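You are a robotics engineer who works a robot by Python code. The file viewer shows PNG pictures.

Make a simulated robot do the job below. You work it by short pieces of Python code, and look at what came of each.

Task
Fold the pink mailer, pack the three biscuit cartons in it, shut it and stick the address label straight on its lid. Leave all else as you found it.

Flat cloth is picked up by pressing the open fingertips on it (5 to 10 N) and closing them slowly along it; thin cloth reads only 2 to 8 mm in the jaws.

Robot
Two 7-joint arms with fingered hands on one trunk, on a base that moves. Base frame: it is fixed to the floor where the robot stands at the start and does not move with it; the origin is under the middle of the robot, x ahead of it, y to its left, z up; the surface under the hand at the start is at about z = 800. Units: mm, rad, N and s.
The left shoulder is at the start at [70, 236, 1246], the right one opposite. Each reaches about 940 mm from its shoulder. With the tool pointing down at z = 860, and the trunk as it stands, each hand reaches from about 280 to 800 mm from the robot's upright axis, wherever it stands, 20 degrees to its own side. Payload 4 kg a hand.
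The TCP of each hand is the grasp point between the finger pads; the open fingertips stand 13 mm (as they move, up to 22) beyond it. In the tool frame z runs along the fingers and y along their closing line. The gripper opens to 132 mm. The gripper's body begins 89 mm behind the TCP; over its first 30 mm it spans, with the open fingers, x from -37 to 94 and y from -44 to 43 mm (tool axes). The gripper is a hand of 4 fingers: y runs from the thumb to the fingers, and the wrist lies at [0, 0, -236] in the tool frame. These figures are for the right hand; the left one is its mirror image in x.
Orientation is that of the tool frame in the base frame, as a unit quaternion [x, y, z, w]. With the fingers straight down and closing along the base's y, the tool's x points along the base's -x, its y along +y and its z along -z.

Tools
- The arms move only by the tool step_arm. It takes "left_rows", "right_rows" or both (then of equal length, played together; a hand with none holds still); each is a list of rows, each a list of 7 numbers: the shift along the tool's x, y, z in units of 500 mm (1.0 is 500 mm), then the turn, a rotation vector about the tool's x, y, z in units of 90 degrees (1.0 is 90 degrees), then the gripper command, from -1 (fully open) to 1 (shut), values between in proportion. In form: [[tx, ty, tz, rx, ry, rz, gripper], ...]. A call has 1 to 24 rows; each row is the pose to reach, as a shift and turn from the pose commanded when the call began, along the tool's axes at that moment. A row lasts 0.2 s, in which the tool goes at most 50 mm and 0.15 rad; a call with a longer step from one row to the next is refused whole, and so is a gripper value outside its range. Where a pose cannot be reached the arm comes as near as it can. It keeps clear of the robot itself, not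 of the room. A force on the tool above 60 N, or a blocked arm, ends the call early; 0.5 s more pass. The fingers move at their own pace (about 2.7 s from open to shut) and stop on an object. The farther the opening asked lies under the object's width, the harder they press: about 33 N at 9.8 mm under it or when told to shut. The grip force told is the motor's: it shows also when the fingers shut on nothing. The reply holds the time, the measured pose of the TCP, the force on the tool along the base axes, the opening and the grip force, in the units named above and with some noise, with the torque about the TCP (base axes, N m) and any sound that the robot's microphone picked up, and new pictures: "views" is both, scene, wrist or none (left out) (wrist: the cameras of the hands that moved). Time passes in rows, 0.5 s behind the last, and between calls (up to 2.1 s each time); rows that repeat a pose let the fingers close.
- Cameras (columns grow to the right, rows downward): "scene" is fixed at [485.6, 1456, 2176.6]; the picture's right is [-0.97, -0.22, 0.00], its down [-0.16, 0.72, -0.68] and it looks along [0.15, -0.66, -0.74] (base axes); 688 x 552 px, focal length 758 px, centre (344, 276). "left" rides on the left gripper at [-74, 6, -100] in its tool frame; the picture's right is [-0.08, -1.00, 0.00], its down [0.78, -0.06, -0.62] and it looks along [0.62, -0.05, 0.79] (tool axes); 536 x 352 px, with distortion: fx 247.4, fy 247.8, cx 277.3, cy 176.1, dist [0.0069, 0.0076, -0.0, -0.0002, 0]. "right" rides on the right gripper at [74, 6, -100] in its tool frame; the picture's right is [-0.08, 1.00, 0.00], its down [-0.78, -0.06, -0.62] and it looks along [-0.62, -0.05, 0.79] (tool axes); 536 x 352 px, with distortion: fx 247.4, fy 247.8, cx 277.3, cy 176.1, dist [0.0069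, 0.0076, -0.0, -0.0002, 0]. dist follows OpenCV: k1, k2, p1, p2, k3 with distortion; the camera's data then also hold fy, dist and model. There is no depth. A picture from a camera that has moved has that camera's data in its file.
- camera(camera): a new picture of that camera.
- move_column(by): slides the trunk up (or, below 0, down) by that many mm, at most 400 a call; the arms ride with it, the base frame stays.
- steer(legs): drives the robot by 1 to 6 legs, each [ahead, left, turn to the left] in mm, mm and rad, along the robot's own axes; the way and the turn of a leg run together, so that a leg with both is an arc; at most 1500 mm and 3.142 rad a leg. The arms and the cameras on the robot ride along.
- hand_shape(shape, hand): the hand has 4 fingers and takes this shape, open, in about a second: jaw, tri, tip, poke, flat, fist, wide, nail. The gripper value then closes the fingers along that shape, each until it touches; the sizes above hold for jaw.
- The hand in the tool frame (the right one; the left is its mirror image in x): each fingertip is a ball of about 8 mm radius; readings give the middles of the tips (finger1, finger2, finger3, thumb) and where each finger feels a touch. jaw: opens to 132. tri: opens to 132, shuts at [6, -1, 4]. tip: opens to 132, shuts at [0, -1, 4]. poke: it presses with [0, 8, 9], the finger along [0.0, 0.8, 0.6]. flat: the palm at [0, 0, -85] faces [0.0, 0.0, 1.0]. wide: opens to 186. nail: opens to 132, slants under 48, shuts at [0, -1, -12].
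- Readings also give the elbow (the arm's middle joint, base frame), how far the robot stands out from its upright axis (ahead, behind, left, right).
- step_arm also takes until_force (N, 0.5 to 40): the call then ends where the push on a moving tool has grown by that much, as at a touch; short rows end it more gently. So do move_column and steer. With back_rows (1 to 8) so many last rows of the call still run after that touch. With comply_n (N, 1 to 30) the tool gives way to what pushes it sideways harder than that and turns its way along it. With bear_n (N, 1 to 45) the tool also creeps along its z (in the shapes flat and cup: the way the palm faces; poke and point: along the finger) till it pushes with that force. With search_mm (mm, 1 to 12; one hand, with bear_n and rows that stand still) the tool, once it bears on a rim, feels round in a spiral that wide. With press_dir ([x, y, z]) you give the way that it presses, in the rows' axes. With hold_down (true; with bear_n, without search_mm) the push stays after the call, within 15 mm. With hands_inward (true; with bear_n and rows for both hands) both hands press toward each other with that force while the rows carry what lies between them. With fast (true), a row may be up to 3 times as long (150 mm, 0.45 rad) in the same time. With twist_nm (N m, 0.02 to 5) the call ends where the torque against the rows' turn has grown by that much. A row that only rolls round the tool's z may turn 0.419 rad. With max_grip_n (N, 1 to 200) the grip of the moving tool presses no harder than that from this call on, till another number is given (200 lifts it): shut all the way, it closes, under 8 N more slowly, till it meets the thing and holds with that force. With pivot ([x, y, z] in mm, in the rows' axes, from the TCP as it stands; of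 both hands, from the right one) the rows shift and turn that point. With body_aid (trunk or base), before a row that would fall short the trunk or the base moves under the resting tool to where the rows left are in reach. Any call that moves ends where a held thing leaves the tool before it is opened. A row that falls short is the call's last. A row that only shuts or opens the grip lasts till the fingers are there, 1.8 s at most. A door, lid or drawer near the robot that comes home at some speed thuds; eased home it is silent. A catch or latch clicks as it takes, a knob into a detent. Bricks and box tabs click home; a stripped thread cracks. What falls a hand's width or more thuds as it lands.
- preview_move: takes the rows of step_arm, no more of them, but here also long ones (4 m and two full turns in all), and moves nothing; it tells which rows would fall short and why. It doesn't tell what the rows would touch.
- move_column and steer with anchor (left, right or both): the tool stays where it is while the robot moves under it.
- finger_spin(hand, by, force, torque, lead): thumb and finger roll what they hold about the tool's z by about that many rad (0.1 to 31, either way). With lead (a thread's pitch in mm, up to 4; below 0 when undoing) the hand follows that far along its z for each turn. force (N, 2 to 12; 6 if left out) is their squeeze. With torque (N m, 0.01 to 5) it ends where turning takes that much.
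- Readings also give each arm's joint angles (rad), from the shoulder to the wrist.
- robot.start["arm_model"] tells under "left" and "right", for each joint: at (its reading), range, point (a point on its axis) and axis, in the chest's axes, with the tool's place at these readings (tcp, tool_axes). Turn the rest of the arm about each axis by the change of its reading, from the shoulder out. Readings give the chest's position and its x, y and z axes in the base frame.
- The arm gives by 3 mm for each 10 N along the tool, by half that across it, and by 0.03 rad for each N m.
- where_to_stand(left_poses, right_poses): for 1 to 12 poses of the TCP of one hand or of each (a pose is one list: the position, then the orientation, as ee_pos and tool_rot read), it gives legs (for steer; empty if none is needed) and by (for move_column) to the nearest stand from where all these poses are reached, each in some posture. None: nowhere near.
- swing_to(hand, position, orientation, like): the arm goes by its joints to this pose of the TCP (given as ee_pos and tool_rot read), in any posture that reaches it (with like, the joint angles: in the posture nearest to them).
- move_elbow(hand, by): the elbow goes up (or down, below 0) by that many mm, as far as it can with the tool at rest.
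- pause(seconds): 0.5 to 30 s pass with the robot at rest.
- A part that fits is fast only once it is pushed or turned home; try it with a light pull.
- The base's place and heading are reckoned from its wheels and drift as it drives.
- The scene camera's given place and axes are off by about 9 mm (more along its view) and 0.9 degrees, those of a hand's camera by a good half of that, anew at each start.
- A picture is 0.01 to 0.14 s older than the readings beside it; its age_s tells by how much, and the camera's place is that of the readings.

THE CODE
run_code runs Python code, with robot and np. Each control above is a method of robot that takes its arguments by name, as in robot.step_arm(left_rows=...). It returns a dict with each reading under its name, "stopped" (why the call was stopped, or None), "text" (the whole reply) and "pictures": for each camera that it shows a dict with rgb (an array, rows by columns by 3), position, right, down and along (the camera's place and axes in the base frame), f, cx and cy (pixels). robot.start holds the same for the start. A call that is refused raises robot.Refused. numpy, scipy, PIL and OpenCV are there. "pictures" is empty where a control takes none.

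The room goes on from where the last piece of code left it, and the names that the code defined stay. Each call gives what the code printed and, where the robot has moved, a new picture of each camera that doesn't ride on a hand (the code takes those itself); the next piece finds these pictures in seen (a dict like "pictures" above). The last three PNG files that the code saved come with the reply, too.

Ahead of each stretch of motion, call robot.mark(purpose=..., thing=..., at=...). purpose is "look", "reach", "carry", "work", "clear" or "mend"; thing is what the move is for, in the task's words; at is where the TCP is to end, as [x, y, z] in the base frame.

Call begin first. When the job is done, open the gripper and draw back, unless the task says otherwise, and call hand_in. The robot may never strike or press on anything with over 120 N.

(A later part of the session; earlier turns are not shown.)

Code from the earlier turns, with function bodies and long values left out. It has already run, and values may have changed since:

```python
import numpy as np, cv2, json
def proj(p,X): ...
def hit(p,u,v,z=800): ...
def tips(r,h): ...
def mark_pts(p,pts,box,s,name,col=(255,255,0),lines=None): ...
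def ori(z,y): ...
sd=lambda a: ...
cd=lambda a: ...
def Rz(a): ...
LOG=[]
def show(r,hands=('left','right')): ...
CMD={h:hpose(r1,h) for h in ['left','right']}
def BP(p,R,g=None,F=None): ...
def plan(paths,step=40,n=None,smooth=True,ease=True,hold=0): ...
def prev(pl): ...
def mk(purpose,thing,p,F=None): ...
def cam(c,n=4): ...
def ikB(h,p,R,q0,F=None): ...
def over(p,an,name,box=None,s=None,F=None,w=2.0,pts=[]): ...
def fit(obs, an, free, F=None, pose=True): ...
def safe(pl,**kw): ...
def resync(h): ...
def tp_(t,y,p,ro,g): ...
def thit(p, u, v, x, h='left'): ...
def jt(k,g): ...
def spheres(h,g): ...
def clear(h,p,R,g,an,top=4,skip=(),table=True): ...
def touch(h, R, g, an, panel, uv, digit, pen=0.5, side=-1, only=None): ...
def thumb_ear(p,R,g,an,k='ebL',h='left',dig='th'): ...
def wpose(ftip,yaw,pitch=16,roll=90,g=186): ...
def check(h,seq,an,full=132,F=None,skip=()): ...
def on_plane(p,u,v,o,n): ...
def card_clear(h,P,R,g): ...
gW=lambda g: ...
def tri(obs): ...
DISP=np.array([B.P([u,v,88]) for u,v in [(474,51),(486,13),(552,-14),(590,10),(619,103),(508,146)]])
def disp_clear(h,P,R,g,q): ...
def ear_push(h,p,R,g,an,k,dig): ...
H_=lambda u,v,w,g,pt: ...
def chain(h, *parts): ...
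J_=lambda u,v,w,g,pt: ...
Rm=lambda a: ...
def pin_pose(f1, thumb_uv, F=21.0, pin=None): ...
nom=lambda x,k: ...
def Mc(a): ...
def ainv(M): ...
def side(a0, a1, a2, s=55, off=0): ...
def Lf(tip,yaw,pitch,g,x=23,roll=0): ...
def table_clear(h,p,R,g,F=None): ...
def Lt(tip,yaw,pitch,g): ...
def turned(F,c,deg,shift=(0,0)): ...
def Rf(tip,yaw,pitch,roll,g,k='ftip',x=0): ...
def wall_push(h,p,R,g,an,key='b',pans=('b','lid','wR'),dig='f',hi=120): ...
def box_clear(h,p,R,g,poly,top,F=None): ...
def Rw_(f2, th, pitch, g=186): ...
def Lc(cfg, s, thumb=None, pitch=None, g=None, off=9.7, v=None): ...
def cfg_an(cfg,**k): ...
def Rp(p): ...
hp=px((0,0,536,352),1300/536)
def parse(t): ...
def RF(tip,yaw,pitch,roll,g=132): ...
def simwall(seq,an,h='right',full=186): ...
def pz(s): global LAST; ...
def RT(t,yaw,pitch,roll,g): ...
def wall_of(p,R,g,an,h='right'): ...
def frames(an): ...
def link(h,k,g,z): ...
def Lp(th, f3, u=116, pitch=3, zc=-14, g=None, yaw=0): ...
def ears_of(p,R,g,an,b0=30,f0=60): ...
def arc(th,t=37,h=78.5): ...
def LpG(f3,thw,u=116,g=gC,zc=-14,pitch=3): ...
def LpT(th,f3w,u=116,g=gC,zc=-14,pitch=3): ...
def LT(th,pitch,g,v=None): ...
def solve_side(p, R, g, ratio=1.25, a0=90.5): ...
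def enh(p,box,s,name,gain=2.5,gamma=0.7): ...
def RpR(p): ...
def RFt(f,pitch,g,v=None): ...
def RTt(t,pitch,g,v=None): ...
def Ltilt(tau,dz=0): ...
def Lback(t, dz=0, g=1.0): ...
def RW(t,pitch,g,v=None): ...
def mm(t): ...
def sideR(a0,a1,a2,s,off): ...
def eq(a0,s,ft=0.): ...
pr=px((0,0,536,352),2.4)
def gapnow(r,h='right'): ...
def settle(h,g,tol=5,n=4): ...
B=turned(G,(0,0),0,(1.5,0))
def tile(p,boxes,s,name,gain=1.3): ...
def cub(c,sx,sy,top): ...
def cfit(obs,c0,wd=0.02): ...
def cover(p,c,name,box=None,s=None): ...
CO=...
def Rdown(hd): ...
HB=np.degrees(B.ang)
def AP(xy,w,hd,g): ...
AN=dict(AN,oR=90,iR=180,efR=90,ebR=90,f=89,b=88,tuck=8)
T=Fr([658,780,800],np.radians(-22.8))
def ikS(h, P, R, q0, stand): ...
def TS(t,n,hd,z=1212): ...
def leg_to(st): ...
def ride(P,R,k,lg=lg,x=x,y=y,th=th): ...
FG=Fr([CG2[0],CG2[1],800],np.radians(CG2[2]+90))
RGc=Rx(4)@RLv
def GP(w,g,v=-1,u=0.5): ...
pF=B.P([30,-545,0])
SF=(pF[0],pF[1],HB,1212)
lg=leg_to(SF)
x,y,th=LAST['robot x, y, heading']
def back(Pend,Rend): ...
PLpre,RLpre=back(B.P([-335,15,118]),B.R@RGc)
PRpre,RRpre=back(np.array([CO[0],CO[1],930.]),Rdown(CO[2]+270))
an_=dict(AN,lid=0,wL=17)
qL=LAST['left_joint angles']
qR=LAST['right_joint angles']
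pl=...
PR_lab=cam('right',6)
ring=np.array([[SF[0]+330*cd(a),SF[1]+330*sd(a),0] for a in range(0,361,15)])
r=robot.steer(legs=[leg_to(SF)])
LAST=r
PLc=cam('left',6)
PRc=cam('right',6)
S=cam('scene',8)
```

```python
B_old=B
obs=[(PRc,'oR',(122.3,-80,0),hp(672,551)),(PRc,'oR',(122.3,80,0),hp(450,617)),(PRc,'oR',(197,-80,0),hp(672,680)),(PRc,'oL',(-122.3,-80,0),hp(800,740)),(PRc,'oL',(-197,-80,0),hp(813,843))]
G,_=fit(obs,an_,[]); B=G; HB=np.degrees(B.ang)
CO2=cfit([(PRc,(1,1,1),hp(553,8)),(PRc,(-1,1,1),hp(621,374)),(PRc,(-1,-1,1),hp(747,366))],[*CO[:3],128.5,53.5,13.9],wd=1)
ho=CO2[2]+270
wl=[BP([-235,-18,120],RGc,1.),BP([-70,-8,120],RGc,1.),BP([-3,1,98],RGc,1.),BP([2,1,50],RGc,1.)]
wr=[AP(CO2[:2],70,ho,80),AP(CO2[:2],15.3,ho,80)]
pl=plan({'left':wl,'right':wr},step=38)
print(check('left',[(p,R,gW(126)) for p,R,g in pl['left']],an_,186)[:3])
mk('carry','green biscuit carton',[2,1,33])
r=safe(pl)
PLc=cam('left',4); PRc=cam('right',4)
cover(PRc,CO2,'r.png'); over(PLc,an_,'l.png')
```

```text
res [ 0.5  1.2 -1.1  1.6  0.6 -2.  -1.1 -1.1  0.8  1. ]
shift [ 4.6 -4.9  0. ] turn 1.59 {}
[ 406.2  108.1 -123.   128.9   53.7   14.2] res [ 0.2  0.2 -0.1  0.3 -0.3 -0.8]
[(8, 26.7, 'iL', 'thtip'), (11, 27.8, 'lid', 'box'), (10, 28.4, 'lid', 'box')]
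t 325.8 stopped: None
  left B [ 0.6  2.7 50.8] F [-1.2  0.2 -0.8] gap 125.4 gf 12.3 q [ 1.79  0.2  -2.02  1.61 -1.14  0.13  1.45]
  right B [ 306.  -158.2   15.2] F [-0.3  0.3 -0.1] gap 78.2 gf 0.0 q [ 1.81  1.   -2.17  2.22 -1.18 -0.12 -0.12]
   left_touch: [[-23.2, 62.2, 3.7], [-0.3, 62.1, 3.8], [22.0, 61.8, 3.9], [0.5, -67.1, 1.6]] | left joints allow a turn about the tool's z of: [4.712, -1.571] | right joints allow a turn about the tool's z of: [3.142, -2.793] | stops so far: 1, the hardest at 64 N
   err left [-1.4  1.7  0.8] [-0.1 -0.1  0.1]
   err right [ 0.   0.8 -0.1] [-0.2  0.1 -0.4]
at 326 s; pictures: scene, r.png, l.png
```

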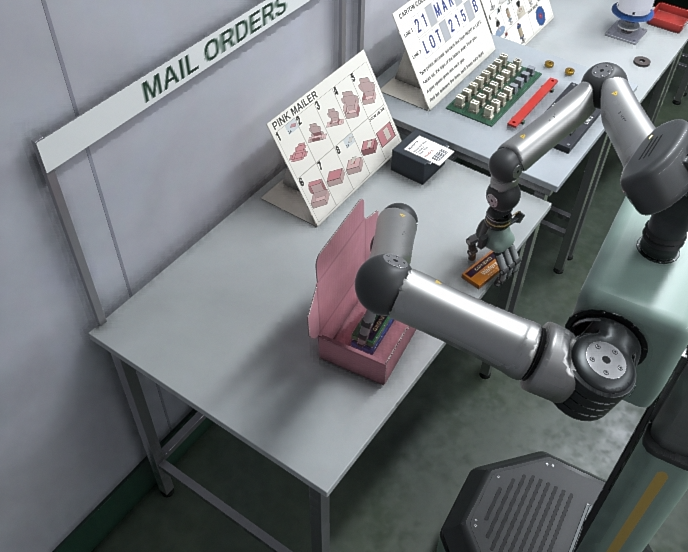

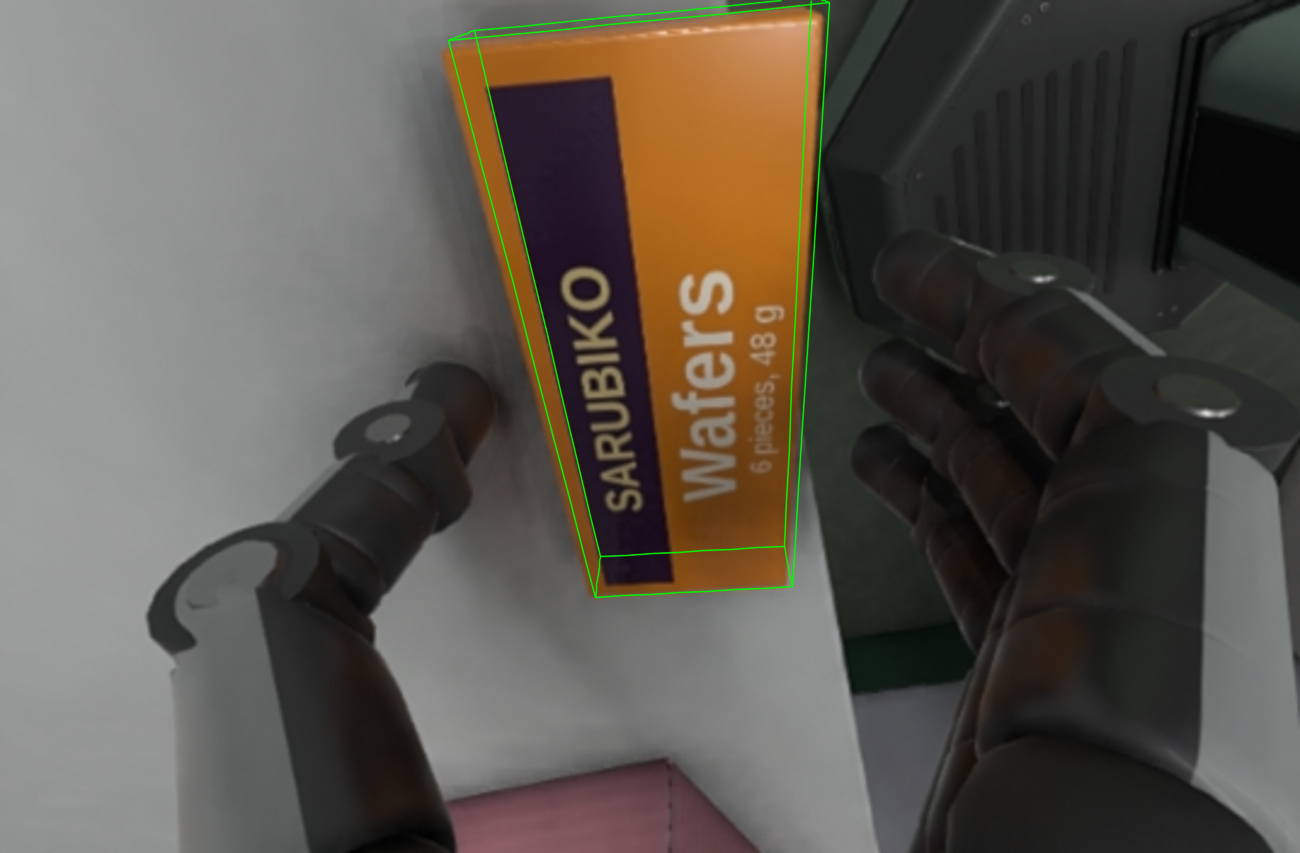

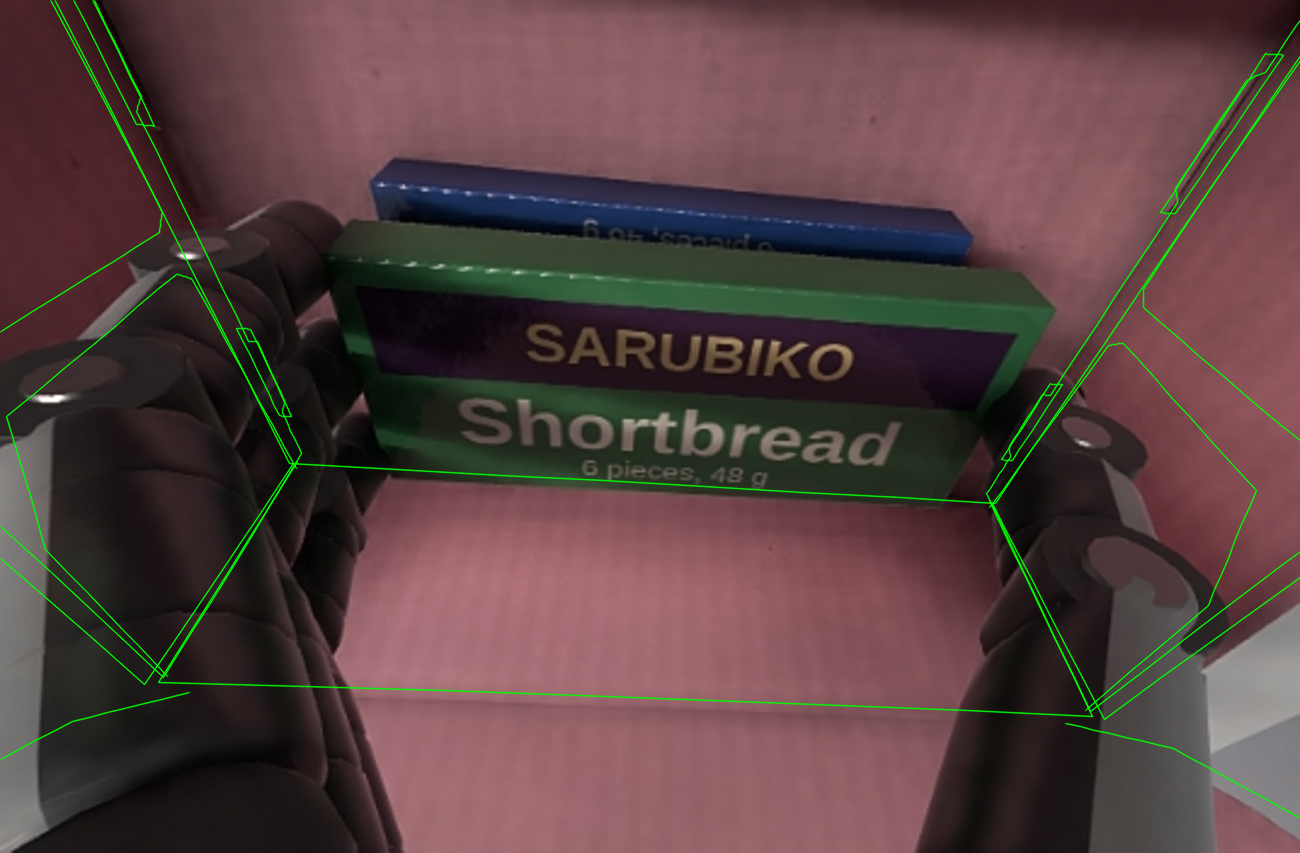

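```python
bl=[B.inv(hit(PLc,*hp(*q),816.8)) for q in ((370,181),(972,238))]; gr=[B.inv(hit(PLc,*hp(*q),800+50.8-15.1+14)) for q in ((324,255),(1054,310))]
print(np.round(bl,1),np.round(gr,1))
d=np.clip((np.mean(bl,0)-np.mean(gr,0))[:2],-8,8); uv=np.array([2,1])+d; print(uv)
Ls=[BP([*(np.array([2,1])+d*k),w],RGc,1.) for k,w in ((.6,42),(1,35),(1,32))]
r=safe({'left':Ls,'right':[AP(CO2[:2],15.3,ho,0)]*3})
mk('clear','green biscuit carton',[-200,0,130])
r=safe({'left':[BP([*uv,32],RGc,gW(146))],'right':[AP(CO2[:2],15.3,ho,0)]})
print(gapnow(r,'left'))
```

```text
[[ 64.6 -24.   16.8]
 [-64.7 -22.4  16.8]] [[ 60.  -24.2  49.7]
 [-66.6 -24.2  49.7]]
[5.21690231 2.01904871]
t 326.9 stopped: None
  left B [ 4.2  1.4 33.5] F [0.6 0.6 3.3] gap 125.4 gf 12.2 q [ 1.76  0.17 -2.05  1.58 -1.12  0.11  1.45]
  right B [ 306.1 -158.4   15.2] F [-0.5  0.5  0.1] gap 60.0 gf 0.1 q [ 1.81  1.   -2.17  2.22 -1.18 -0.13 -0.12]
   left_touch: [[-23.7, 61.7, 2.3], [0.5, 62.0, 2.7], [23.3, 62.1, 4.5], [0.7, -66.9, 1.0]] | left joints allow a turn about the tool's z of: [4.712, -1.571] | right joints allow a turn about the tool's z of: [3.142, -2.793] | stops so far: 1, the hardest at 64 N
   err left [-1.1 -0.6  1.5] [0.  0.2 0. ]
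   err right [ 0.1  0.7 -0.1] [-0.2  0.1 -0.4]
t 328.9 stopped: None
  left B [ 4.1  1.9 31.9] F [-0.2  1.1 -0.1] gap 143.6 gf 0.1 q [ 1.76  0.17 -2.05  1.59 -1.11  0.11  1.45]
  right B [ 306.1 -158.2   15.1] F [-0.3 -0.8 -0.2] gap 49.5 gf 11.8 q [ 1.81  1.   -2.17  2.22 -1.18 -0.13 -0.13]
   left_mean force: [0.14, -0.22, 0.97] | right_mean force: [-0.23, -0.07, -0.33] | right_touch: [[22.4, 25.6, 4.7], [0.7, 25.7, 4.6], [-22.9, 24.8, 4.8], [-0.1, -29.1, 3.8]] | left joints allow a turn about the tool's z of: [4.712, -1.571] | right joints allow a turn about the tool's z of: [3.142, -2.793] | stops so far: 1, the hardest at 64 N
   err left [-1.1 -0.1 -0.1] [ 0.1 -0.1  0.1]
   err right [ 0.1  0.9 -0.2] [-0.2  0.1 -0.4]
145.9
at 329 s; pictures: scene
```

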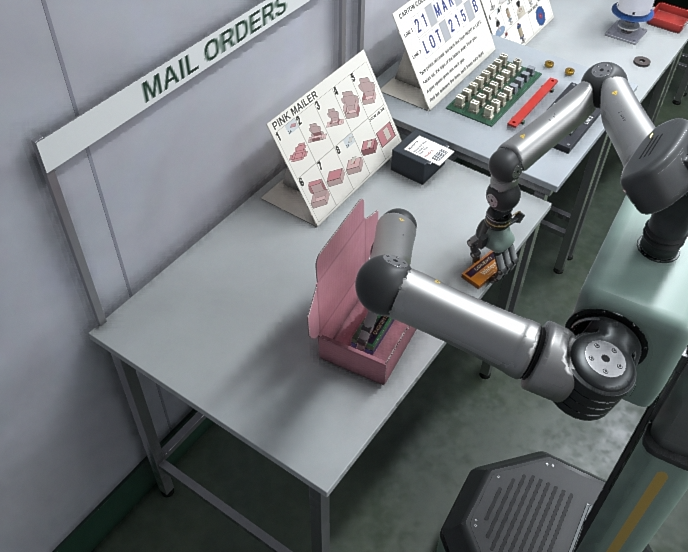

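```python
def WG(h,an,up=0.,x=38.,d=116.,tilt=8.,dn=0.):
    # pose (box frame) pinching a lid wing from its far end: fingers on its inner face, thumb on the outer
    s=-1 if h=='left' else 1; Tw=frames(an)['wL' if s<0 else 'wR']
    Rf_=ori([-s*sd(tilt),-cd(tilt),0],[0,0,1]); p=np.array([s*(111.5+x),152.8+d,1.7+dn])-Rf_[:,2]*(4.5+up)
    return Tw[:3,:3]@p+Tw[:3,3],Tw[:3,:3]@Rf_
an_=dict(AN,b=88,lid=0,wL=17,wR=0,tuck=0)
pw,Rw=WG('left',an_,50); print(pw.round(),Rw.round(2))
hb=HB+180
wl=[BP([*uv,70],RGc,gW(146)),BP([-15,-8,112],RGc,gW(146)),BP([-100,-20,160],Rz(-22)@RGc,gW(146)),BP([-150,15,225],Rz(-55)@RGc,gW(146)),BP(pw,Rw,gW(146))]
wr=[AP(CO2[:2],45,ho,0),(B.P([275,-130,100]),Rdown(ho+4),1.),(B.P([185,-45,118]),Rdown(hb-4),1.),(B.P([60,-5,118]),Rdown(hb),1.),(B.P([6,1,98]),Rdown(hb),1.),(B.P([1,1,64]),Rdown(hb),1.)]
pl=plan({'left':wl,'right':wr},step=38)
pl['left']=[(p,R,gW(32) if B.inv(p)[2]>95 else g) for p,R,g in pl['left']]
print(check('left',[(p,R,gW(146 if i<5 else 100 if i<9 else 50)) for i,(p,R,g) in enumerate(pl['left'])],an_,186)[:4])
print(check('right',[(p,R,gW(52)) for p,R,g in pl['right']],an_,186)[:3])
print([round(np.linalg.norm(a[0]-b[0])) for a,b in zip(pl['left'],pl['right'])])
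_=prev(pl)
```

```text
[-155.   74.  245.] [[ 0.95  0.29  0.13]
 [ 0.29 -0.96  0.01]
 [ 0.13  0.03 -0.99]]
[(12, 18.6, 'wL', 'thtip'), (11, 18.9, 'wL', 'thtip'), (0, 19.1, 'iR', 'f3tip'), (1, 23.6, 'iR', 'f1tip')]
[(14, 12.9, 'lid', 'thpip'), (13, 13.5, 'lid', 'thpip'), (12, 15.2, 'lid', 'thpip')]
[342, 339, 334, 329, 328, 325, 313, 300, 284, 267, 249, 229, 217, 234, 250]
PREVIEW every row is in reach
left fingertips at the last pose, as now bent (base frame): [[666.0, 515.0, 1043.0], [667.0, 492.0, 1046.0], [668.0, 469.0, 1050.0], [831.0, 499.0, 1043.0]]
right fingertips at the last pose, as now bent (base frame): [[602.0, 349.0, 859.0], [608.0, 371.0, 859.0], [614.0, 393.0, 859.0], [673.0, 354.0, 860.0]]
at 329 s; pictures: scene
```

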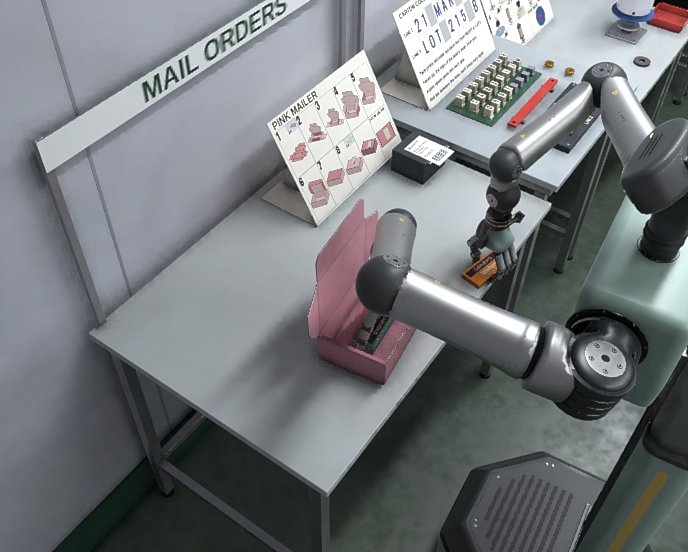

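```python
c=check('left',[(p,R,gW(146 if i<9 else 110)) for i,(p,R,g) in enumerate(pl['left'])],an_,186)[:2]; print(c)
assert c[0][1]>4
mk('carry','orange biscuit carton',[1,1,46])
r=safe(pl)
PLc=cam('left',4); PRc=cam('right',4)
over(PRc,an_,'r.png'); over(PLc,an_,'l.png')
```

```text
[(10, 12.2, 'wL', 'thtip'), (9, 16.0, 'wL', 'thtip')]
t 333.0 stopped: None
  left B [-155.3   74.4  246. ] F [-0.8  0.1 -0.2] gap 32.1 gf 0.0 q [ 2.2   0.48 -2.18  1.47 -1.21  0.64 -0.28]
  right B [ 0.9  0.4 63.1] F [ 0.5 -0.2 -0.5] gap 49.2 gf 11.7 q [ 1.78  0.02 -2.    1.42 -1.18  0.27 -0.2 ]
   right_touch: [[22.9, 24.3, 5.5], [-0.6, 24.6, 5.1], [-21.9, 25.1, 4.8], [0.2, -29.1, 4.0]] | left joints allow a turn about the tool's z of: [2.967, -3.316] | right joints allow a turn about the tool's z of: [3.316, -3.142] | stops so far: 1, the hardest at 64 N
   err left [-0.3  0.3  0.7] [-0.2 -0.1 -0. ]
   err right [-0.1 -0.6 -0.9] [0.1 0.1 0.1]
at 333 s; pictures: scene, r.png, l.png
```

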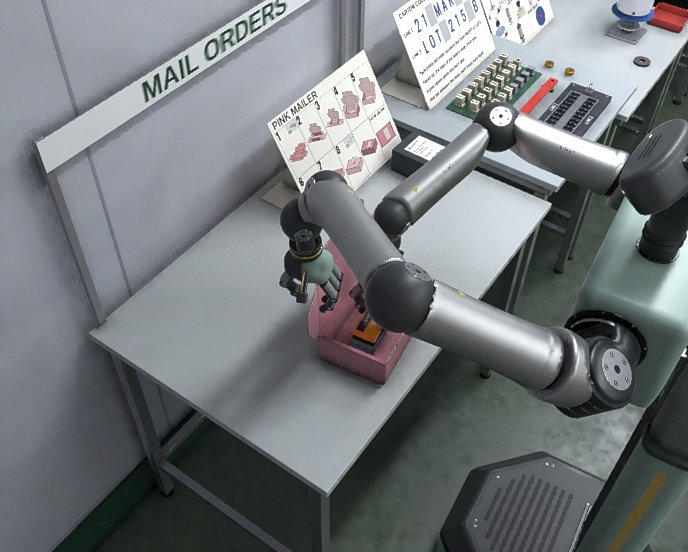

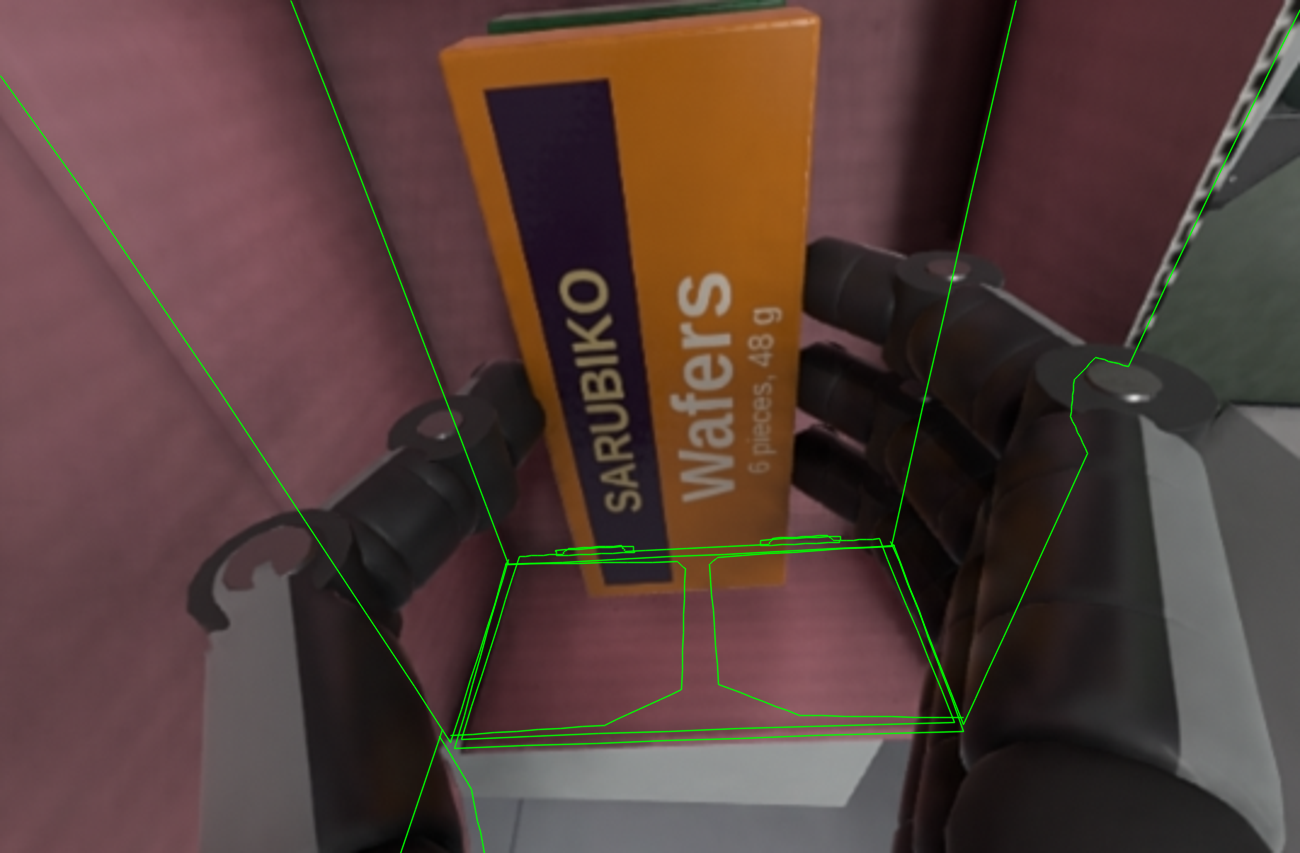

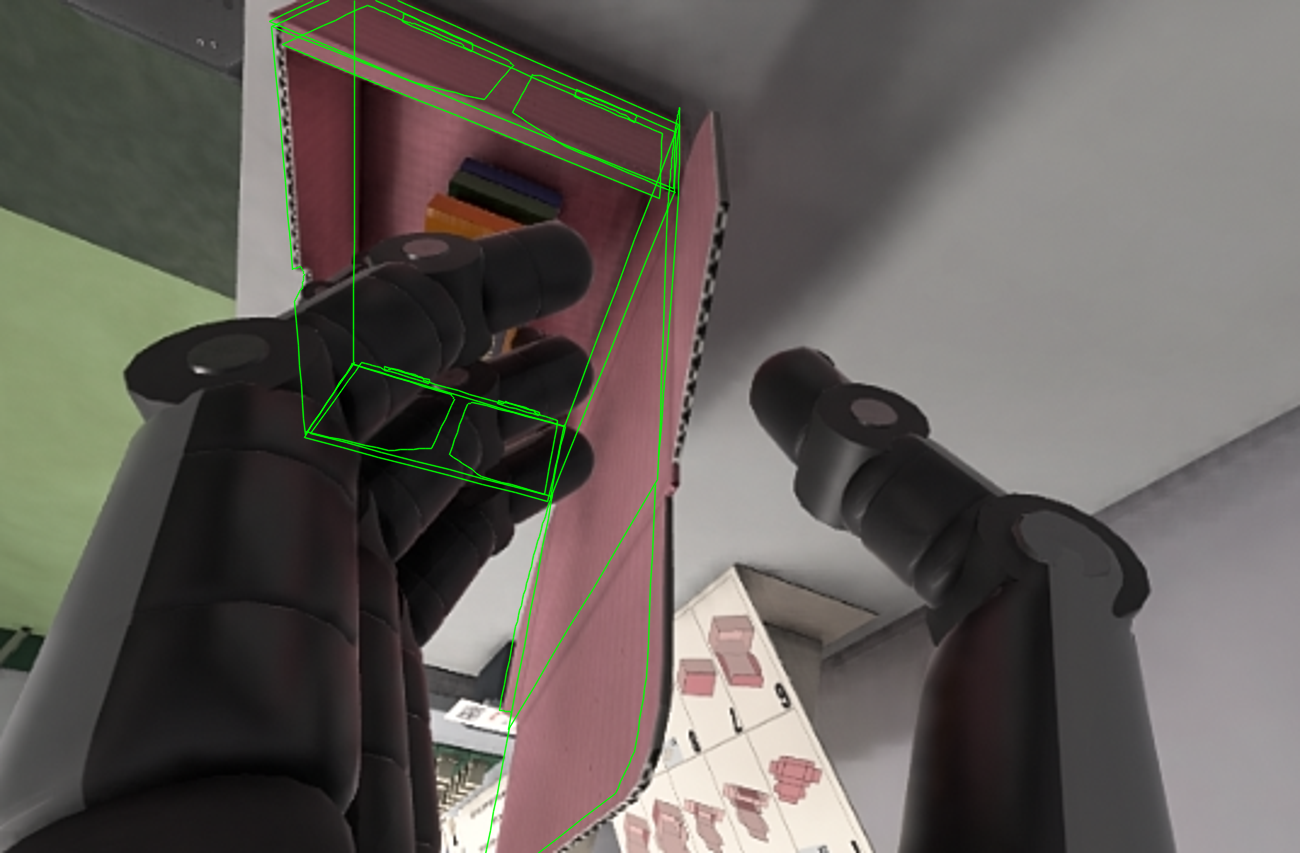

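```python
r=safe({'right':[(B.P([1,1,w]),Rdown(hb),1.) for w in (55,49,46.8)]})
pw,Rw=WG('right',dict(an_,lid=-1),50)
mk('clear','orange biscuit carton',[30,-8,112])
r=safe({'right':[(B.P([1,1,46.8]),Rdown(hb),gW(68))]},quiet=True); print(r['stopped'],gapnow(r))
wr=[(B.P([2,0,80]),Rdown(hb),gW(68)),(B.P([30,-8,116]),Rdown(hb),gW(68)),(B.P([115,0,185]),Rdown(hb),gW(68)),BP(pw+[-3,-32,-6],Rw,gW(68)),BP(pw,Rw,gW(68))]
pl=plan({'right':wr},step=38)
print(check('right',pl['right'],an_,186)[:3])
pl['right']=[(p,R,gW(32) if B.inv(p)[2]>100 else g) for p,R,g in pl['right']]
mk('reach','pink mailer lid wings',pw)
r=safe(pl)
PLc=cam('left',6); PRc=cam('right',6); S=cam('scene',4)
enh(PRc,(0,0,536,352),2.4,'r.png',gain=1.4,gamma=0.8); enh(PLc,(0,0,536,352),2.4,'l.png',gain=1.4,gamma=0.8)
```

```text
t 333.8 stopped: None
  left B [-155.5   74.6  245.9] F [-0.  -0.3 -0.3] gap 32.0 gf 0.0 q [ 2.2   0.48 -2.18  1.47 -1.21  0.64 -0.28]
  right B [ 0.8  1.7 46.5] F [-0.1  0.2  2.2] gap 49.2 gf 11.8 q [ 1.77  0.   -2.03  1.4  -1.14  0.27 -0.2 ]
   right_touch: [[23.1, 25.4, 5.4], [-0.5, 24.7, 5.0], [-23.1, 24.8, 5.2], [0.1, -28.9, 4.3]] | right joints allow a turn about the tool's z of: [3.316, -3.142] | stops so far: 1, the hardest at 64 N
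   err right [-0.2  0.7 -0.3] [0.1 0.1 0.1]
None 69.6
[(7, 5.5, 'wR', 'thtip'), (0, 10.6, 'lid', 'thpip'), (6, 14.0, 'wR', 'thdist')]
t 337.7 stopped: None
  left B [-155.6   74.5  245.9] F [-0.3 -0.2 -0.6] gap 32.0 gf 0.0 q [ 2.2   0.48 -2.18  1.47 -1.21  0.64 -0.28]
  right B [157.7  90.8 244.7] F [ 0.4 -0.4 -0.1] gap 31.6 gf 0.0 q [ 2.1   0.24 -2.17  1.16 -1.28  0.78 -0.71]
   right joints allow a turn about the tool's z of: [3.84, -2.618] | stops so far: 1, the hardest at 64 N
   err right [ 0.7  0.5 -0. ] [-0.1  0.2 -0.1]
at 338 s; pictures: scene, r.png, l.png
```

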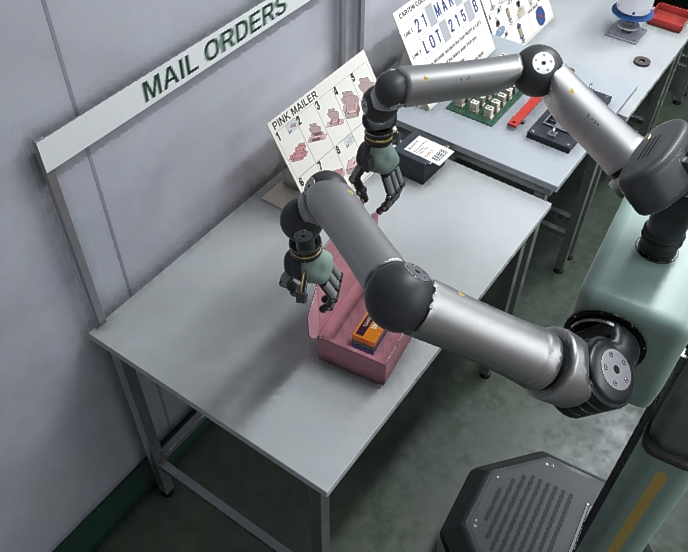

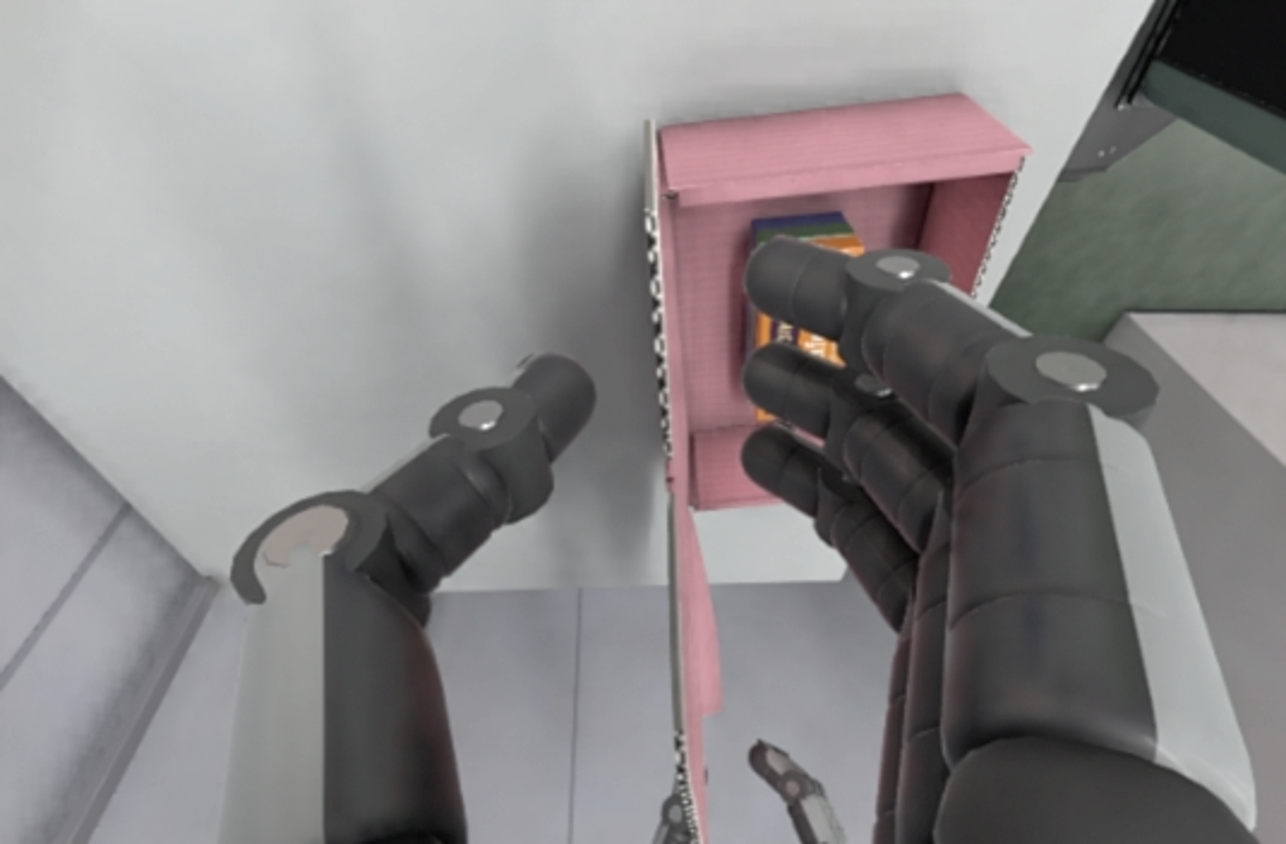

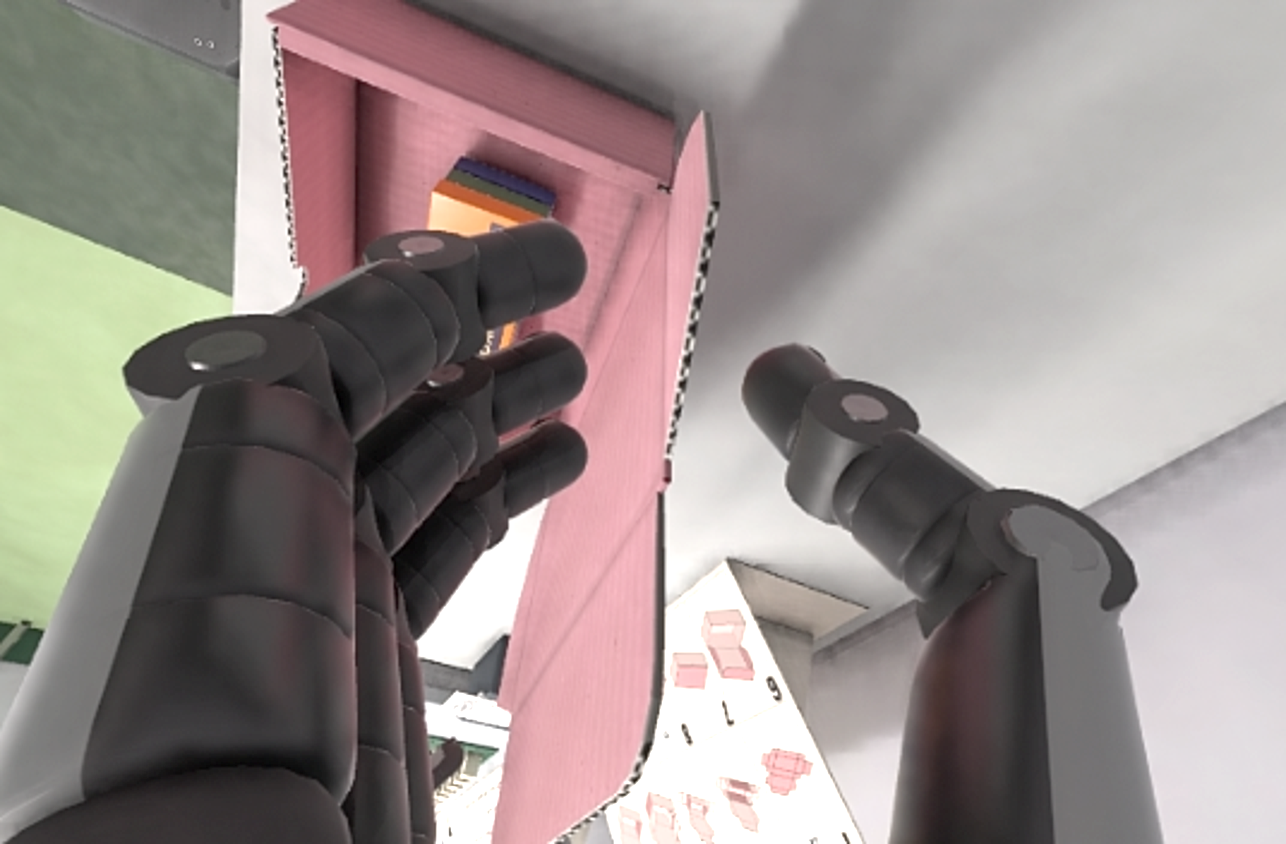

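```python
obs=[(PRc,'oR',(122.3,80,0),pr(662,126)),(PRc,'oR',(122.3,-80,0),pr(960,93)),(PRc,'oR',(197,-80,0),pr(1031,150)),(PRc,'oR',(197,80,0),pr(667,193)),
     (PRc,'wR',(177.3,277.7,1.4),pr(650,207)),(PRc,'wR',(177.3,222.7,1.4),pr(650,121)),(PRc,'lid',(111.5,307.4,1.4),pr(670,488)),(PRc,'wL',(-177.3,277.7,2.8),pr(721,712)),
     (PLc,'oL',(-197,-80,0),pr(267,16)),(PLc,'oL',(-122.3,80,0),pr(675,122)),(PLc,'oL',(-197,80,0),pr(672,185)),
     (PLc,'wL',(-177.3,277.7,1.4),pr(713,205)),(PLc,'wL',(-177.3,222.7,1.4),pr(703,112)),(PLc,'lid',(-111.5,307.4,1.4),pr(666,486)),(PLc,'wR',(177.3,277.7,2.8),pr(497,705))]
G,an=fit(obs,an_,['b','lid','wL','wR'])
over(PRc,an,'r.png',F=G); over(PLc,an,'l.png',F=G)
```

```text
res [-1.1  0.7 -0.1  0.7 -1.2  0.4  0.6 -1.3 -0.2 -1.   0.3 -0.6 -0.2 -5.3
  1.2 -0.3  0.4 -0.1  0.  -0.5 -0.9 -1.   0.5 -1.4  0.1  0.3  1.2 -3.1
  0.5 -0.8]
shift [-0.4  1.2  0. ] turn 0.07 {'b': 87.0, 'lid': 0.2, 'wL': 12.2, 'wR': 0.6}
at 338 s; pictures: r.png, l.png
```

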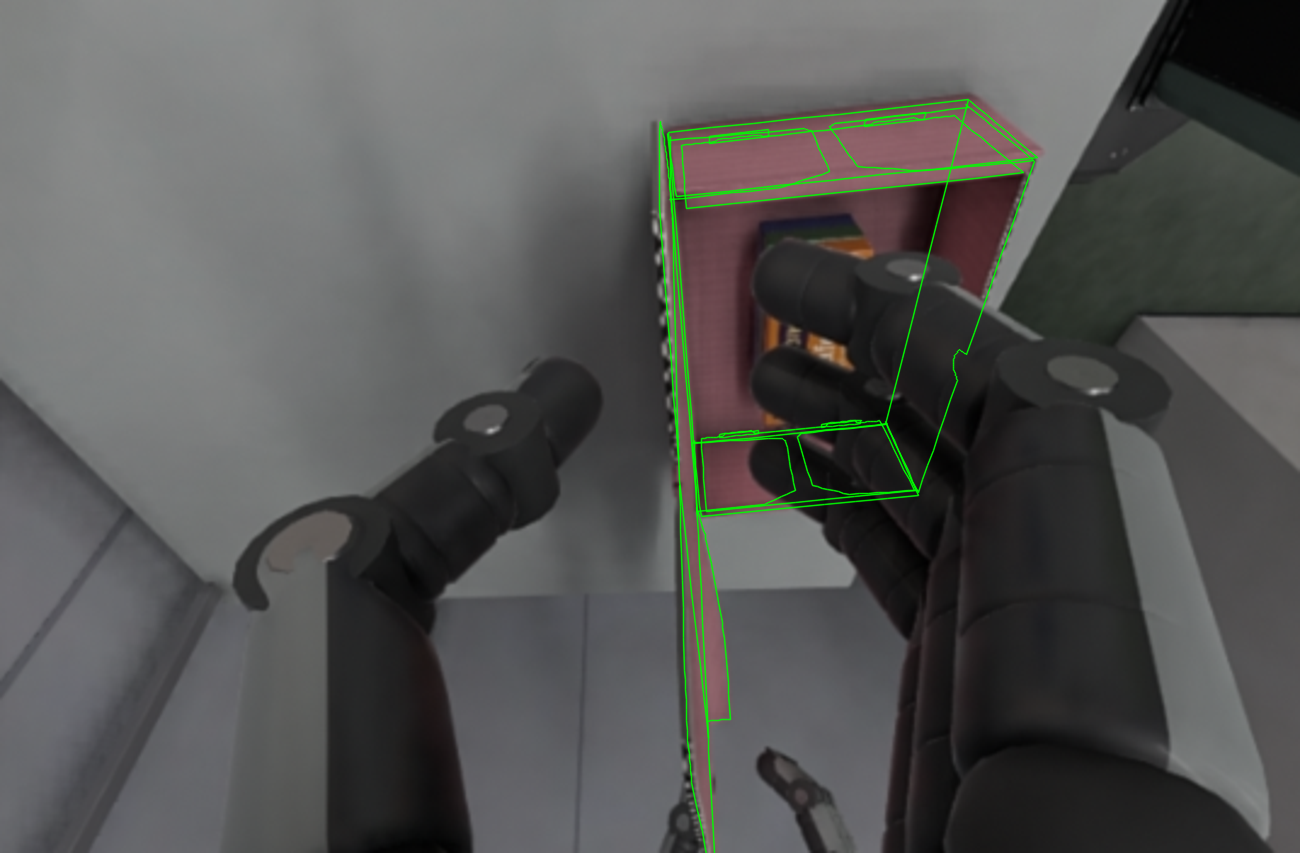

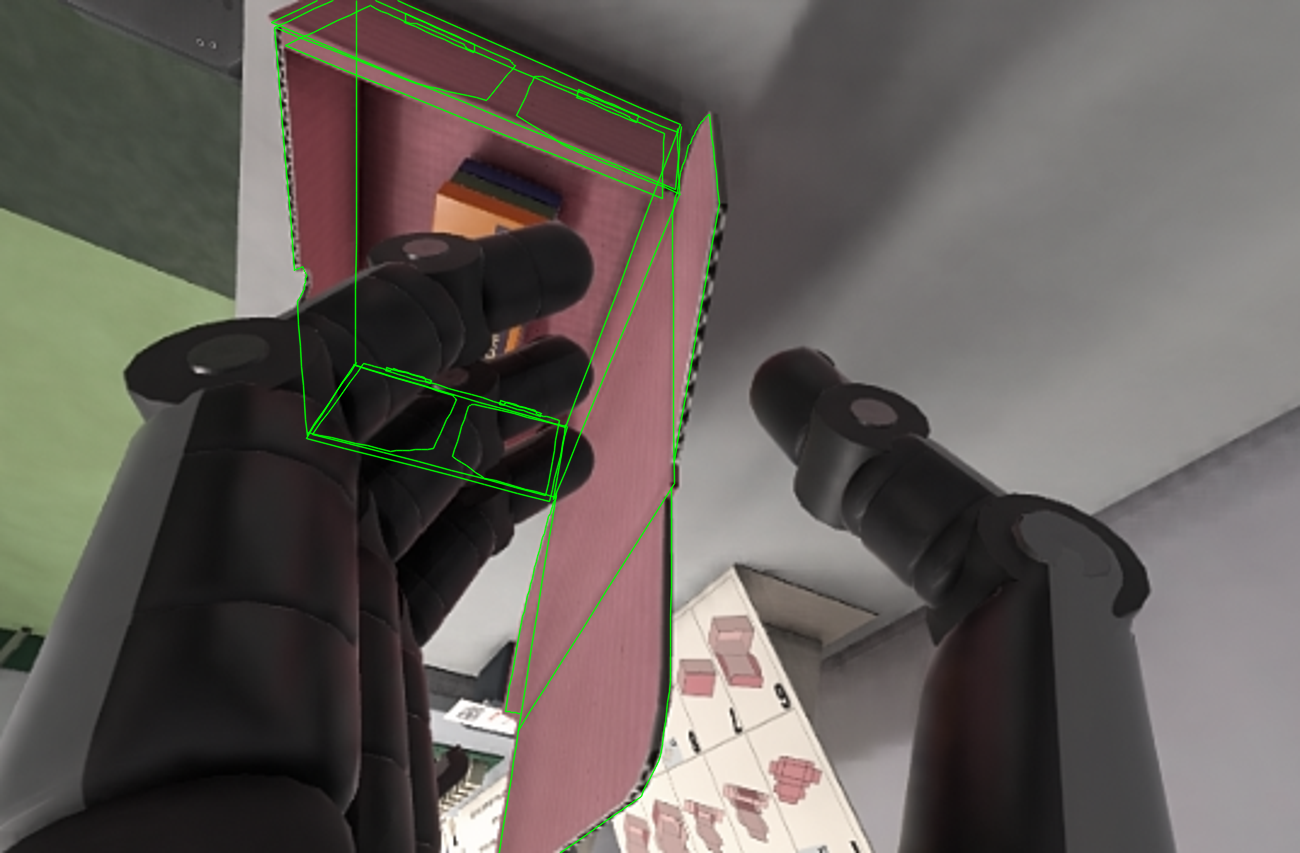

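```python
B=G; HB=np.degrees(B.ang); AN=dict(an)
def WP(an,g,up=0.): return {h:BP(*WG(h,an,up),g) for h in ('left','right')}
def seqs(L): return {h:[x[h] for x in L] for h in ('left','right')}
down=[WP(AN,gW(32),u) for u in (38,18,5,0)]
fold=[WP(dict(AN,wL=AN['wL']+(92-AN['wL'])*k,wR=AN['wR']+(92-AN['wR'])*k),1.) for k in np.linspace(1/12,1,12)]
tip_=[WP(dict(AN,wL=92,wR=92,lid=a),1.) for a in np.linspace(8,62,8)]
_=prev(seqs(down+fold+tip_))
for h in ('left','right'):
    q=LAST[h+'_joint angles']
    for x_ in (down[-1],fold[5],fold[-1],tip_[3],tip_[-1]):
        q,e,er,pts=ikB(h,B.inv(x_[h][0]),B.R.T@x_[h][1],q); print(h,B.inv(x_[h][0]).round(),q.round(2),round(e,1))
    print(clear(h,*WG(h,AN),4,AN,4)); a2=dict(AN,wL=92,wR=92,lid=58); print(clear(h,*WG(h,a2),4,a2,6))
```

```text
PREVIEW left hand would fall short: row 23, 24 (row 23: joint 5 at its end (1 is at the shoulder); short by 9.0 mm and 0.07 rad; another posture of the arm reaches the last pose; with body_aid the robot looks for a place from which the rows are in reach)
right hand would fall short: row 24 (row 24: joint 5 at its end (1 is at the shoulder); short by 16.0 mm and 0.122 rad; another posture of the arm reaches the last pose; with body_aid the robot looks for a place from which the rows are in reach)
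left fingertips at the last pose, as now bent (base frame): [[617.0, 458.0, 881.0], [626.0, 456.0, 903.0], [635.0, 455.0, 924.0], [637.0, 505.0, 902.0]]
right fingertips at the last pose, as now bent (base frame): [[575.0, 293.0, 882.0], [584.0, 290.0, 902.0], [593.0, 287.0, 924.0], [569.0, 243.0, 902.0]]
left [-149.   81.  196.] [ 2.09  0.45 -2.2   1.41 -1.15  0.61 -0.36] 0.0
left [-135.   58.  197.] [ 2.12  0.5  -2.13  1.6  -1.16  0.45  0.47] 0.0
left [-110.   51.  197.] [ 2.14  0.39 -2.14  1.63 -1.18  0.42  1.27] 0.0
left [-110.   -8.  163.] [ 2.13  0.49 -2.14  2.29 -1.16 -0.43  1.8 ] 0.0
left [-110.  -40.  104.] [ 2.07 -0.32 -2.55  2.36 -1.45 -0.84  2.94] 28.9
[(0.6, 'wL', 'f2tip'), (9.0, 'lid', 'f3tip'), (20.9, 'tuck', 'box'), (109.0, 'oL', 'f2tip')]
[(0.6, 'wL', 'f1tip'), (5.1, 'lid', 'f3dip'), (7.6, 'tuck', 'f3pip'), (11.8, 'iL', 'f1tip'), (17.6, 'oL', 'f1tip'), (18.5, 'efL', 'f1tip')]
right [150.  88. 195.] [ 2.04  0.24 -2.21  1.21 -1.14  0.73 -0.61] 0.0
right [138.  61. 197.] [ 2.08  0.33 -2.1   1.48 -1.14  0.5   0.35] 0.0
right [110.  51. 197.] [ 2.11  0.22 -2.11  1.51 -1.16  0.46  1.26] 0.0
right [110.  -8. 163.] [ 2.11  0.33 -2.1   2.2  -1.13 -0.39  1.8 ] 0.0
right [110. -40. 104.] [ 2.02 -0.38 -2.55  2.27 -1.45 -0.91  2.9 ] 18.4
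[(0.6, 'wR', 'f3tip'), (9.3, 'lid', 'f3tip'), (21.0, 'tuck', 'box'), (109.2, 'oR', 'f2tip')]
[(0.6, 'wR', 'f1tip'), (5.1, 'lid', 'f3dip'), (7.6, 'tuck', 'f3pip'), (11.8, 'iR', 'f1tip'), (17.6, 'oR', 'f1tip'), (18.5, 'efR', 'f1tip')]
at 338 s; pictures: scene
```

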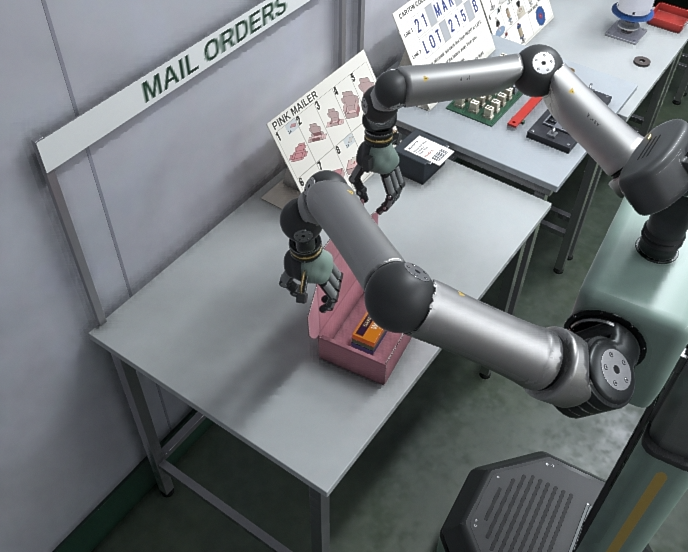

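```python
import inspect
PS=cam('scene'); PL_=cam('left'); PR=cam('right')
c=proj(PS,B.P([0,60,80])); print(c)
c=np.ravel(c); bx=(int(c[0]-130),int(c[1]-130),int(c[0]+130),int(c[1]+110))
enh(PS,bx,4.5,'s.png',1.0,1.0); over(PL_,AN,'l.png'); over(PR,AN,'r.png')
```

```text
[353.46018631 300.14944745]
at 338 s; pictures: s.png, l.png, r.png
```

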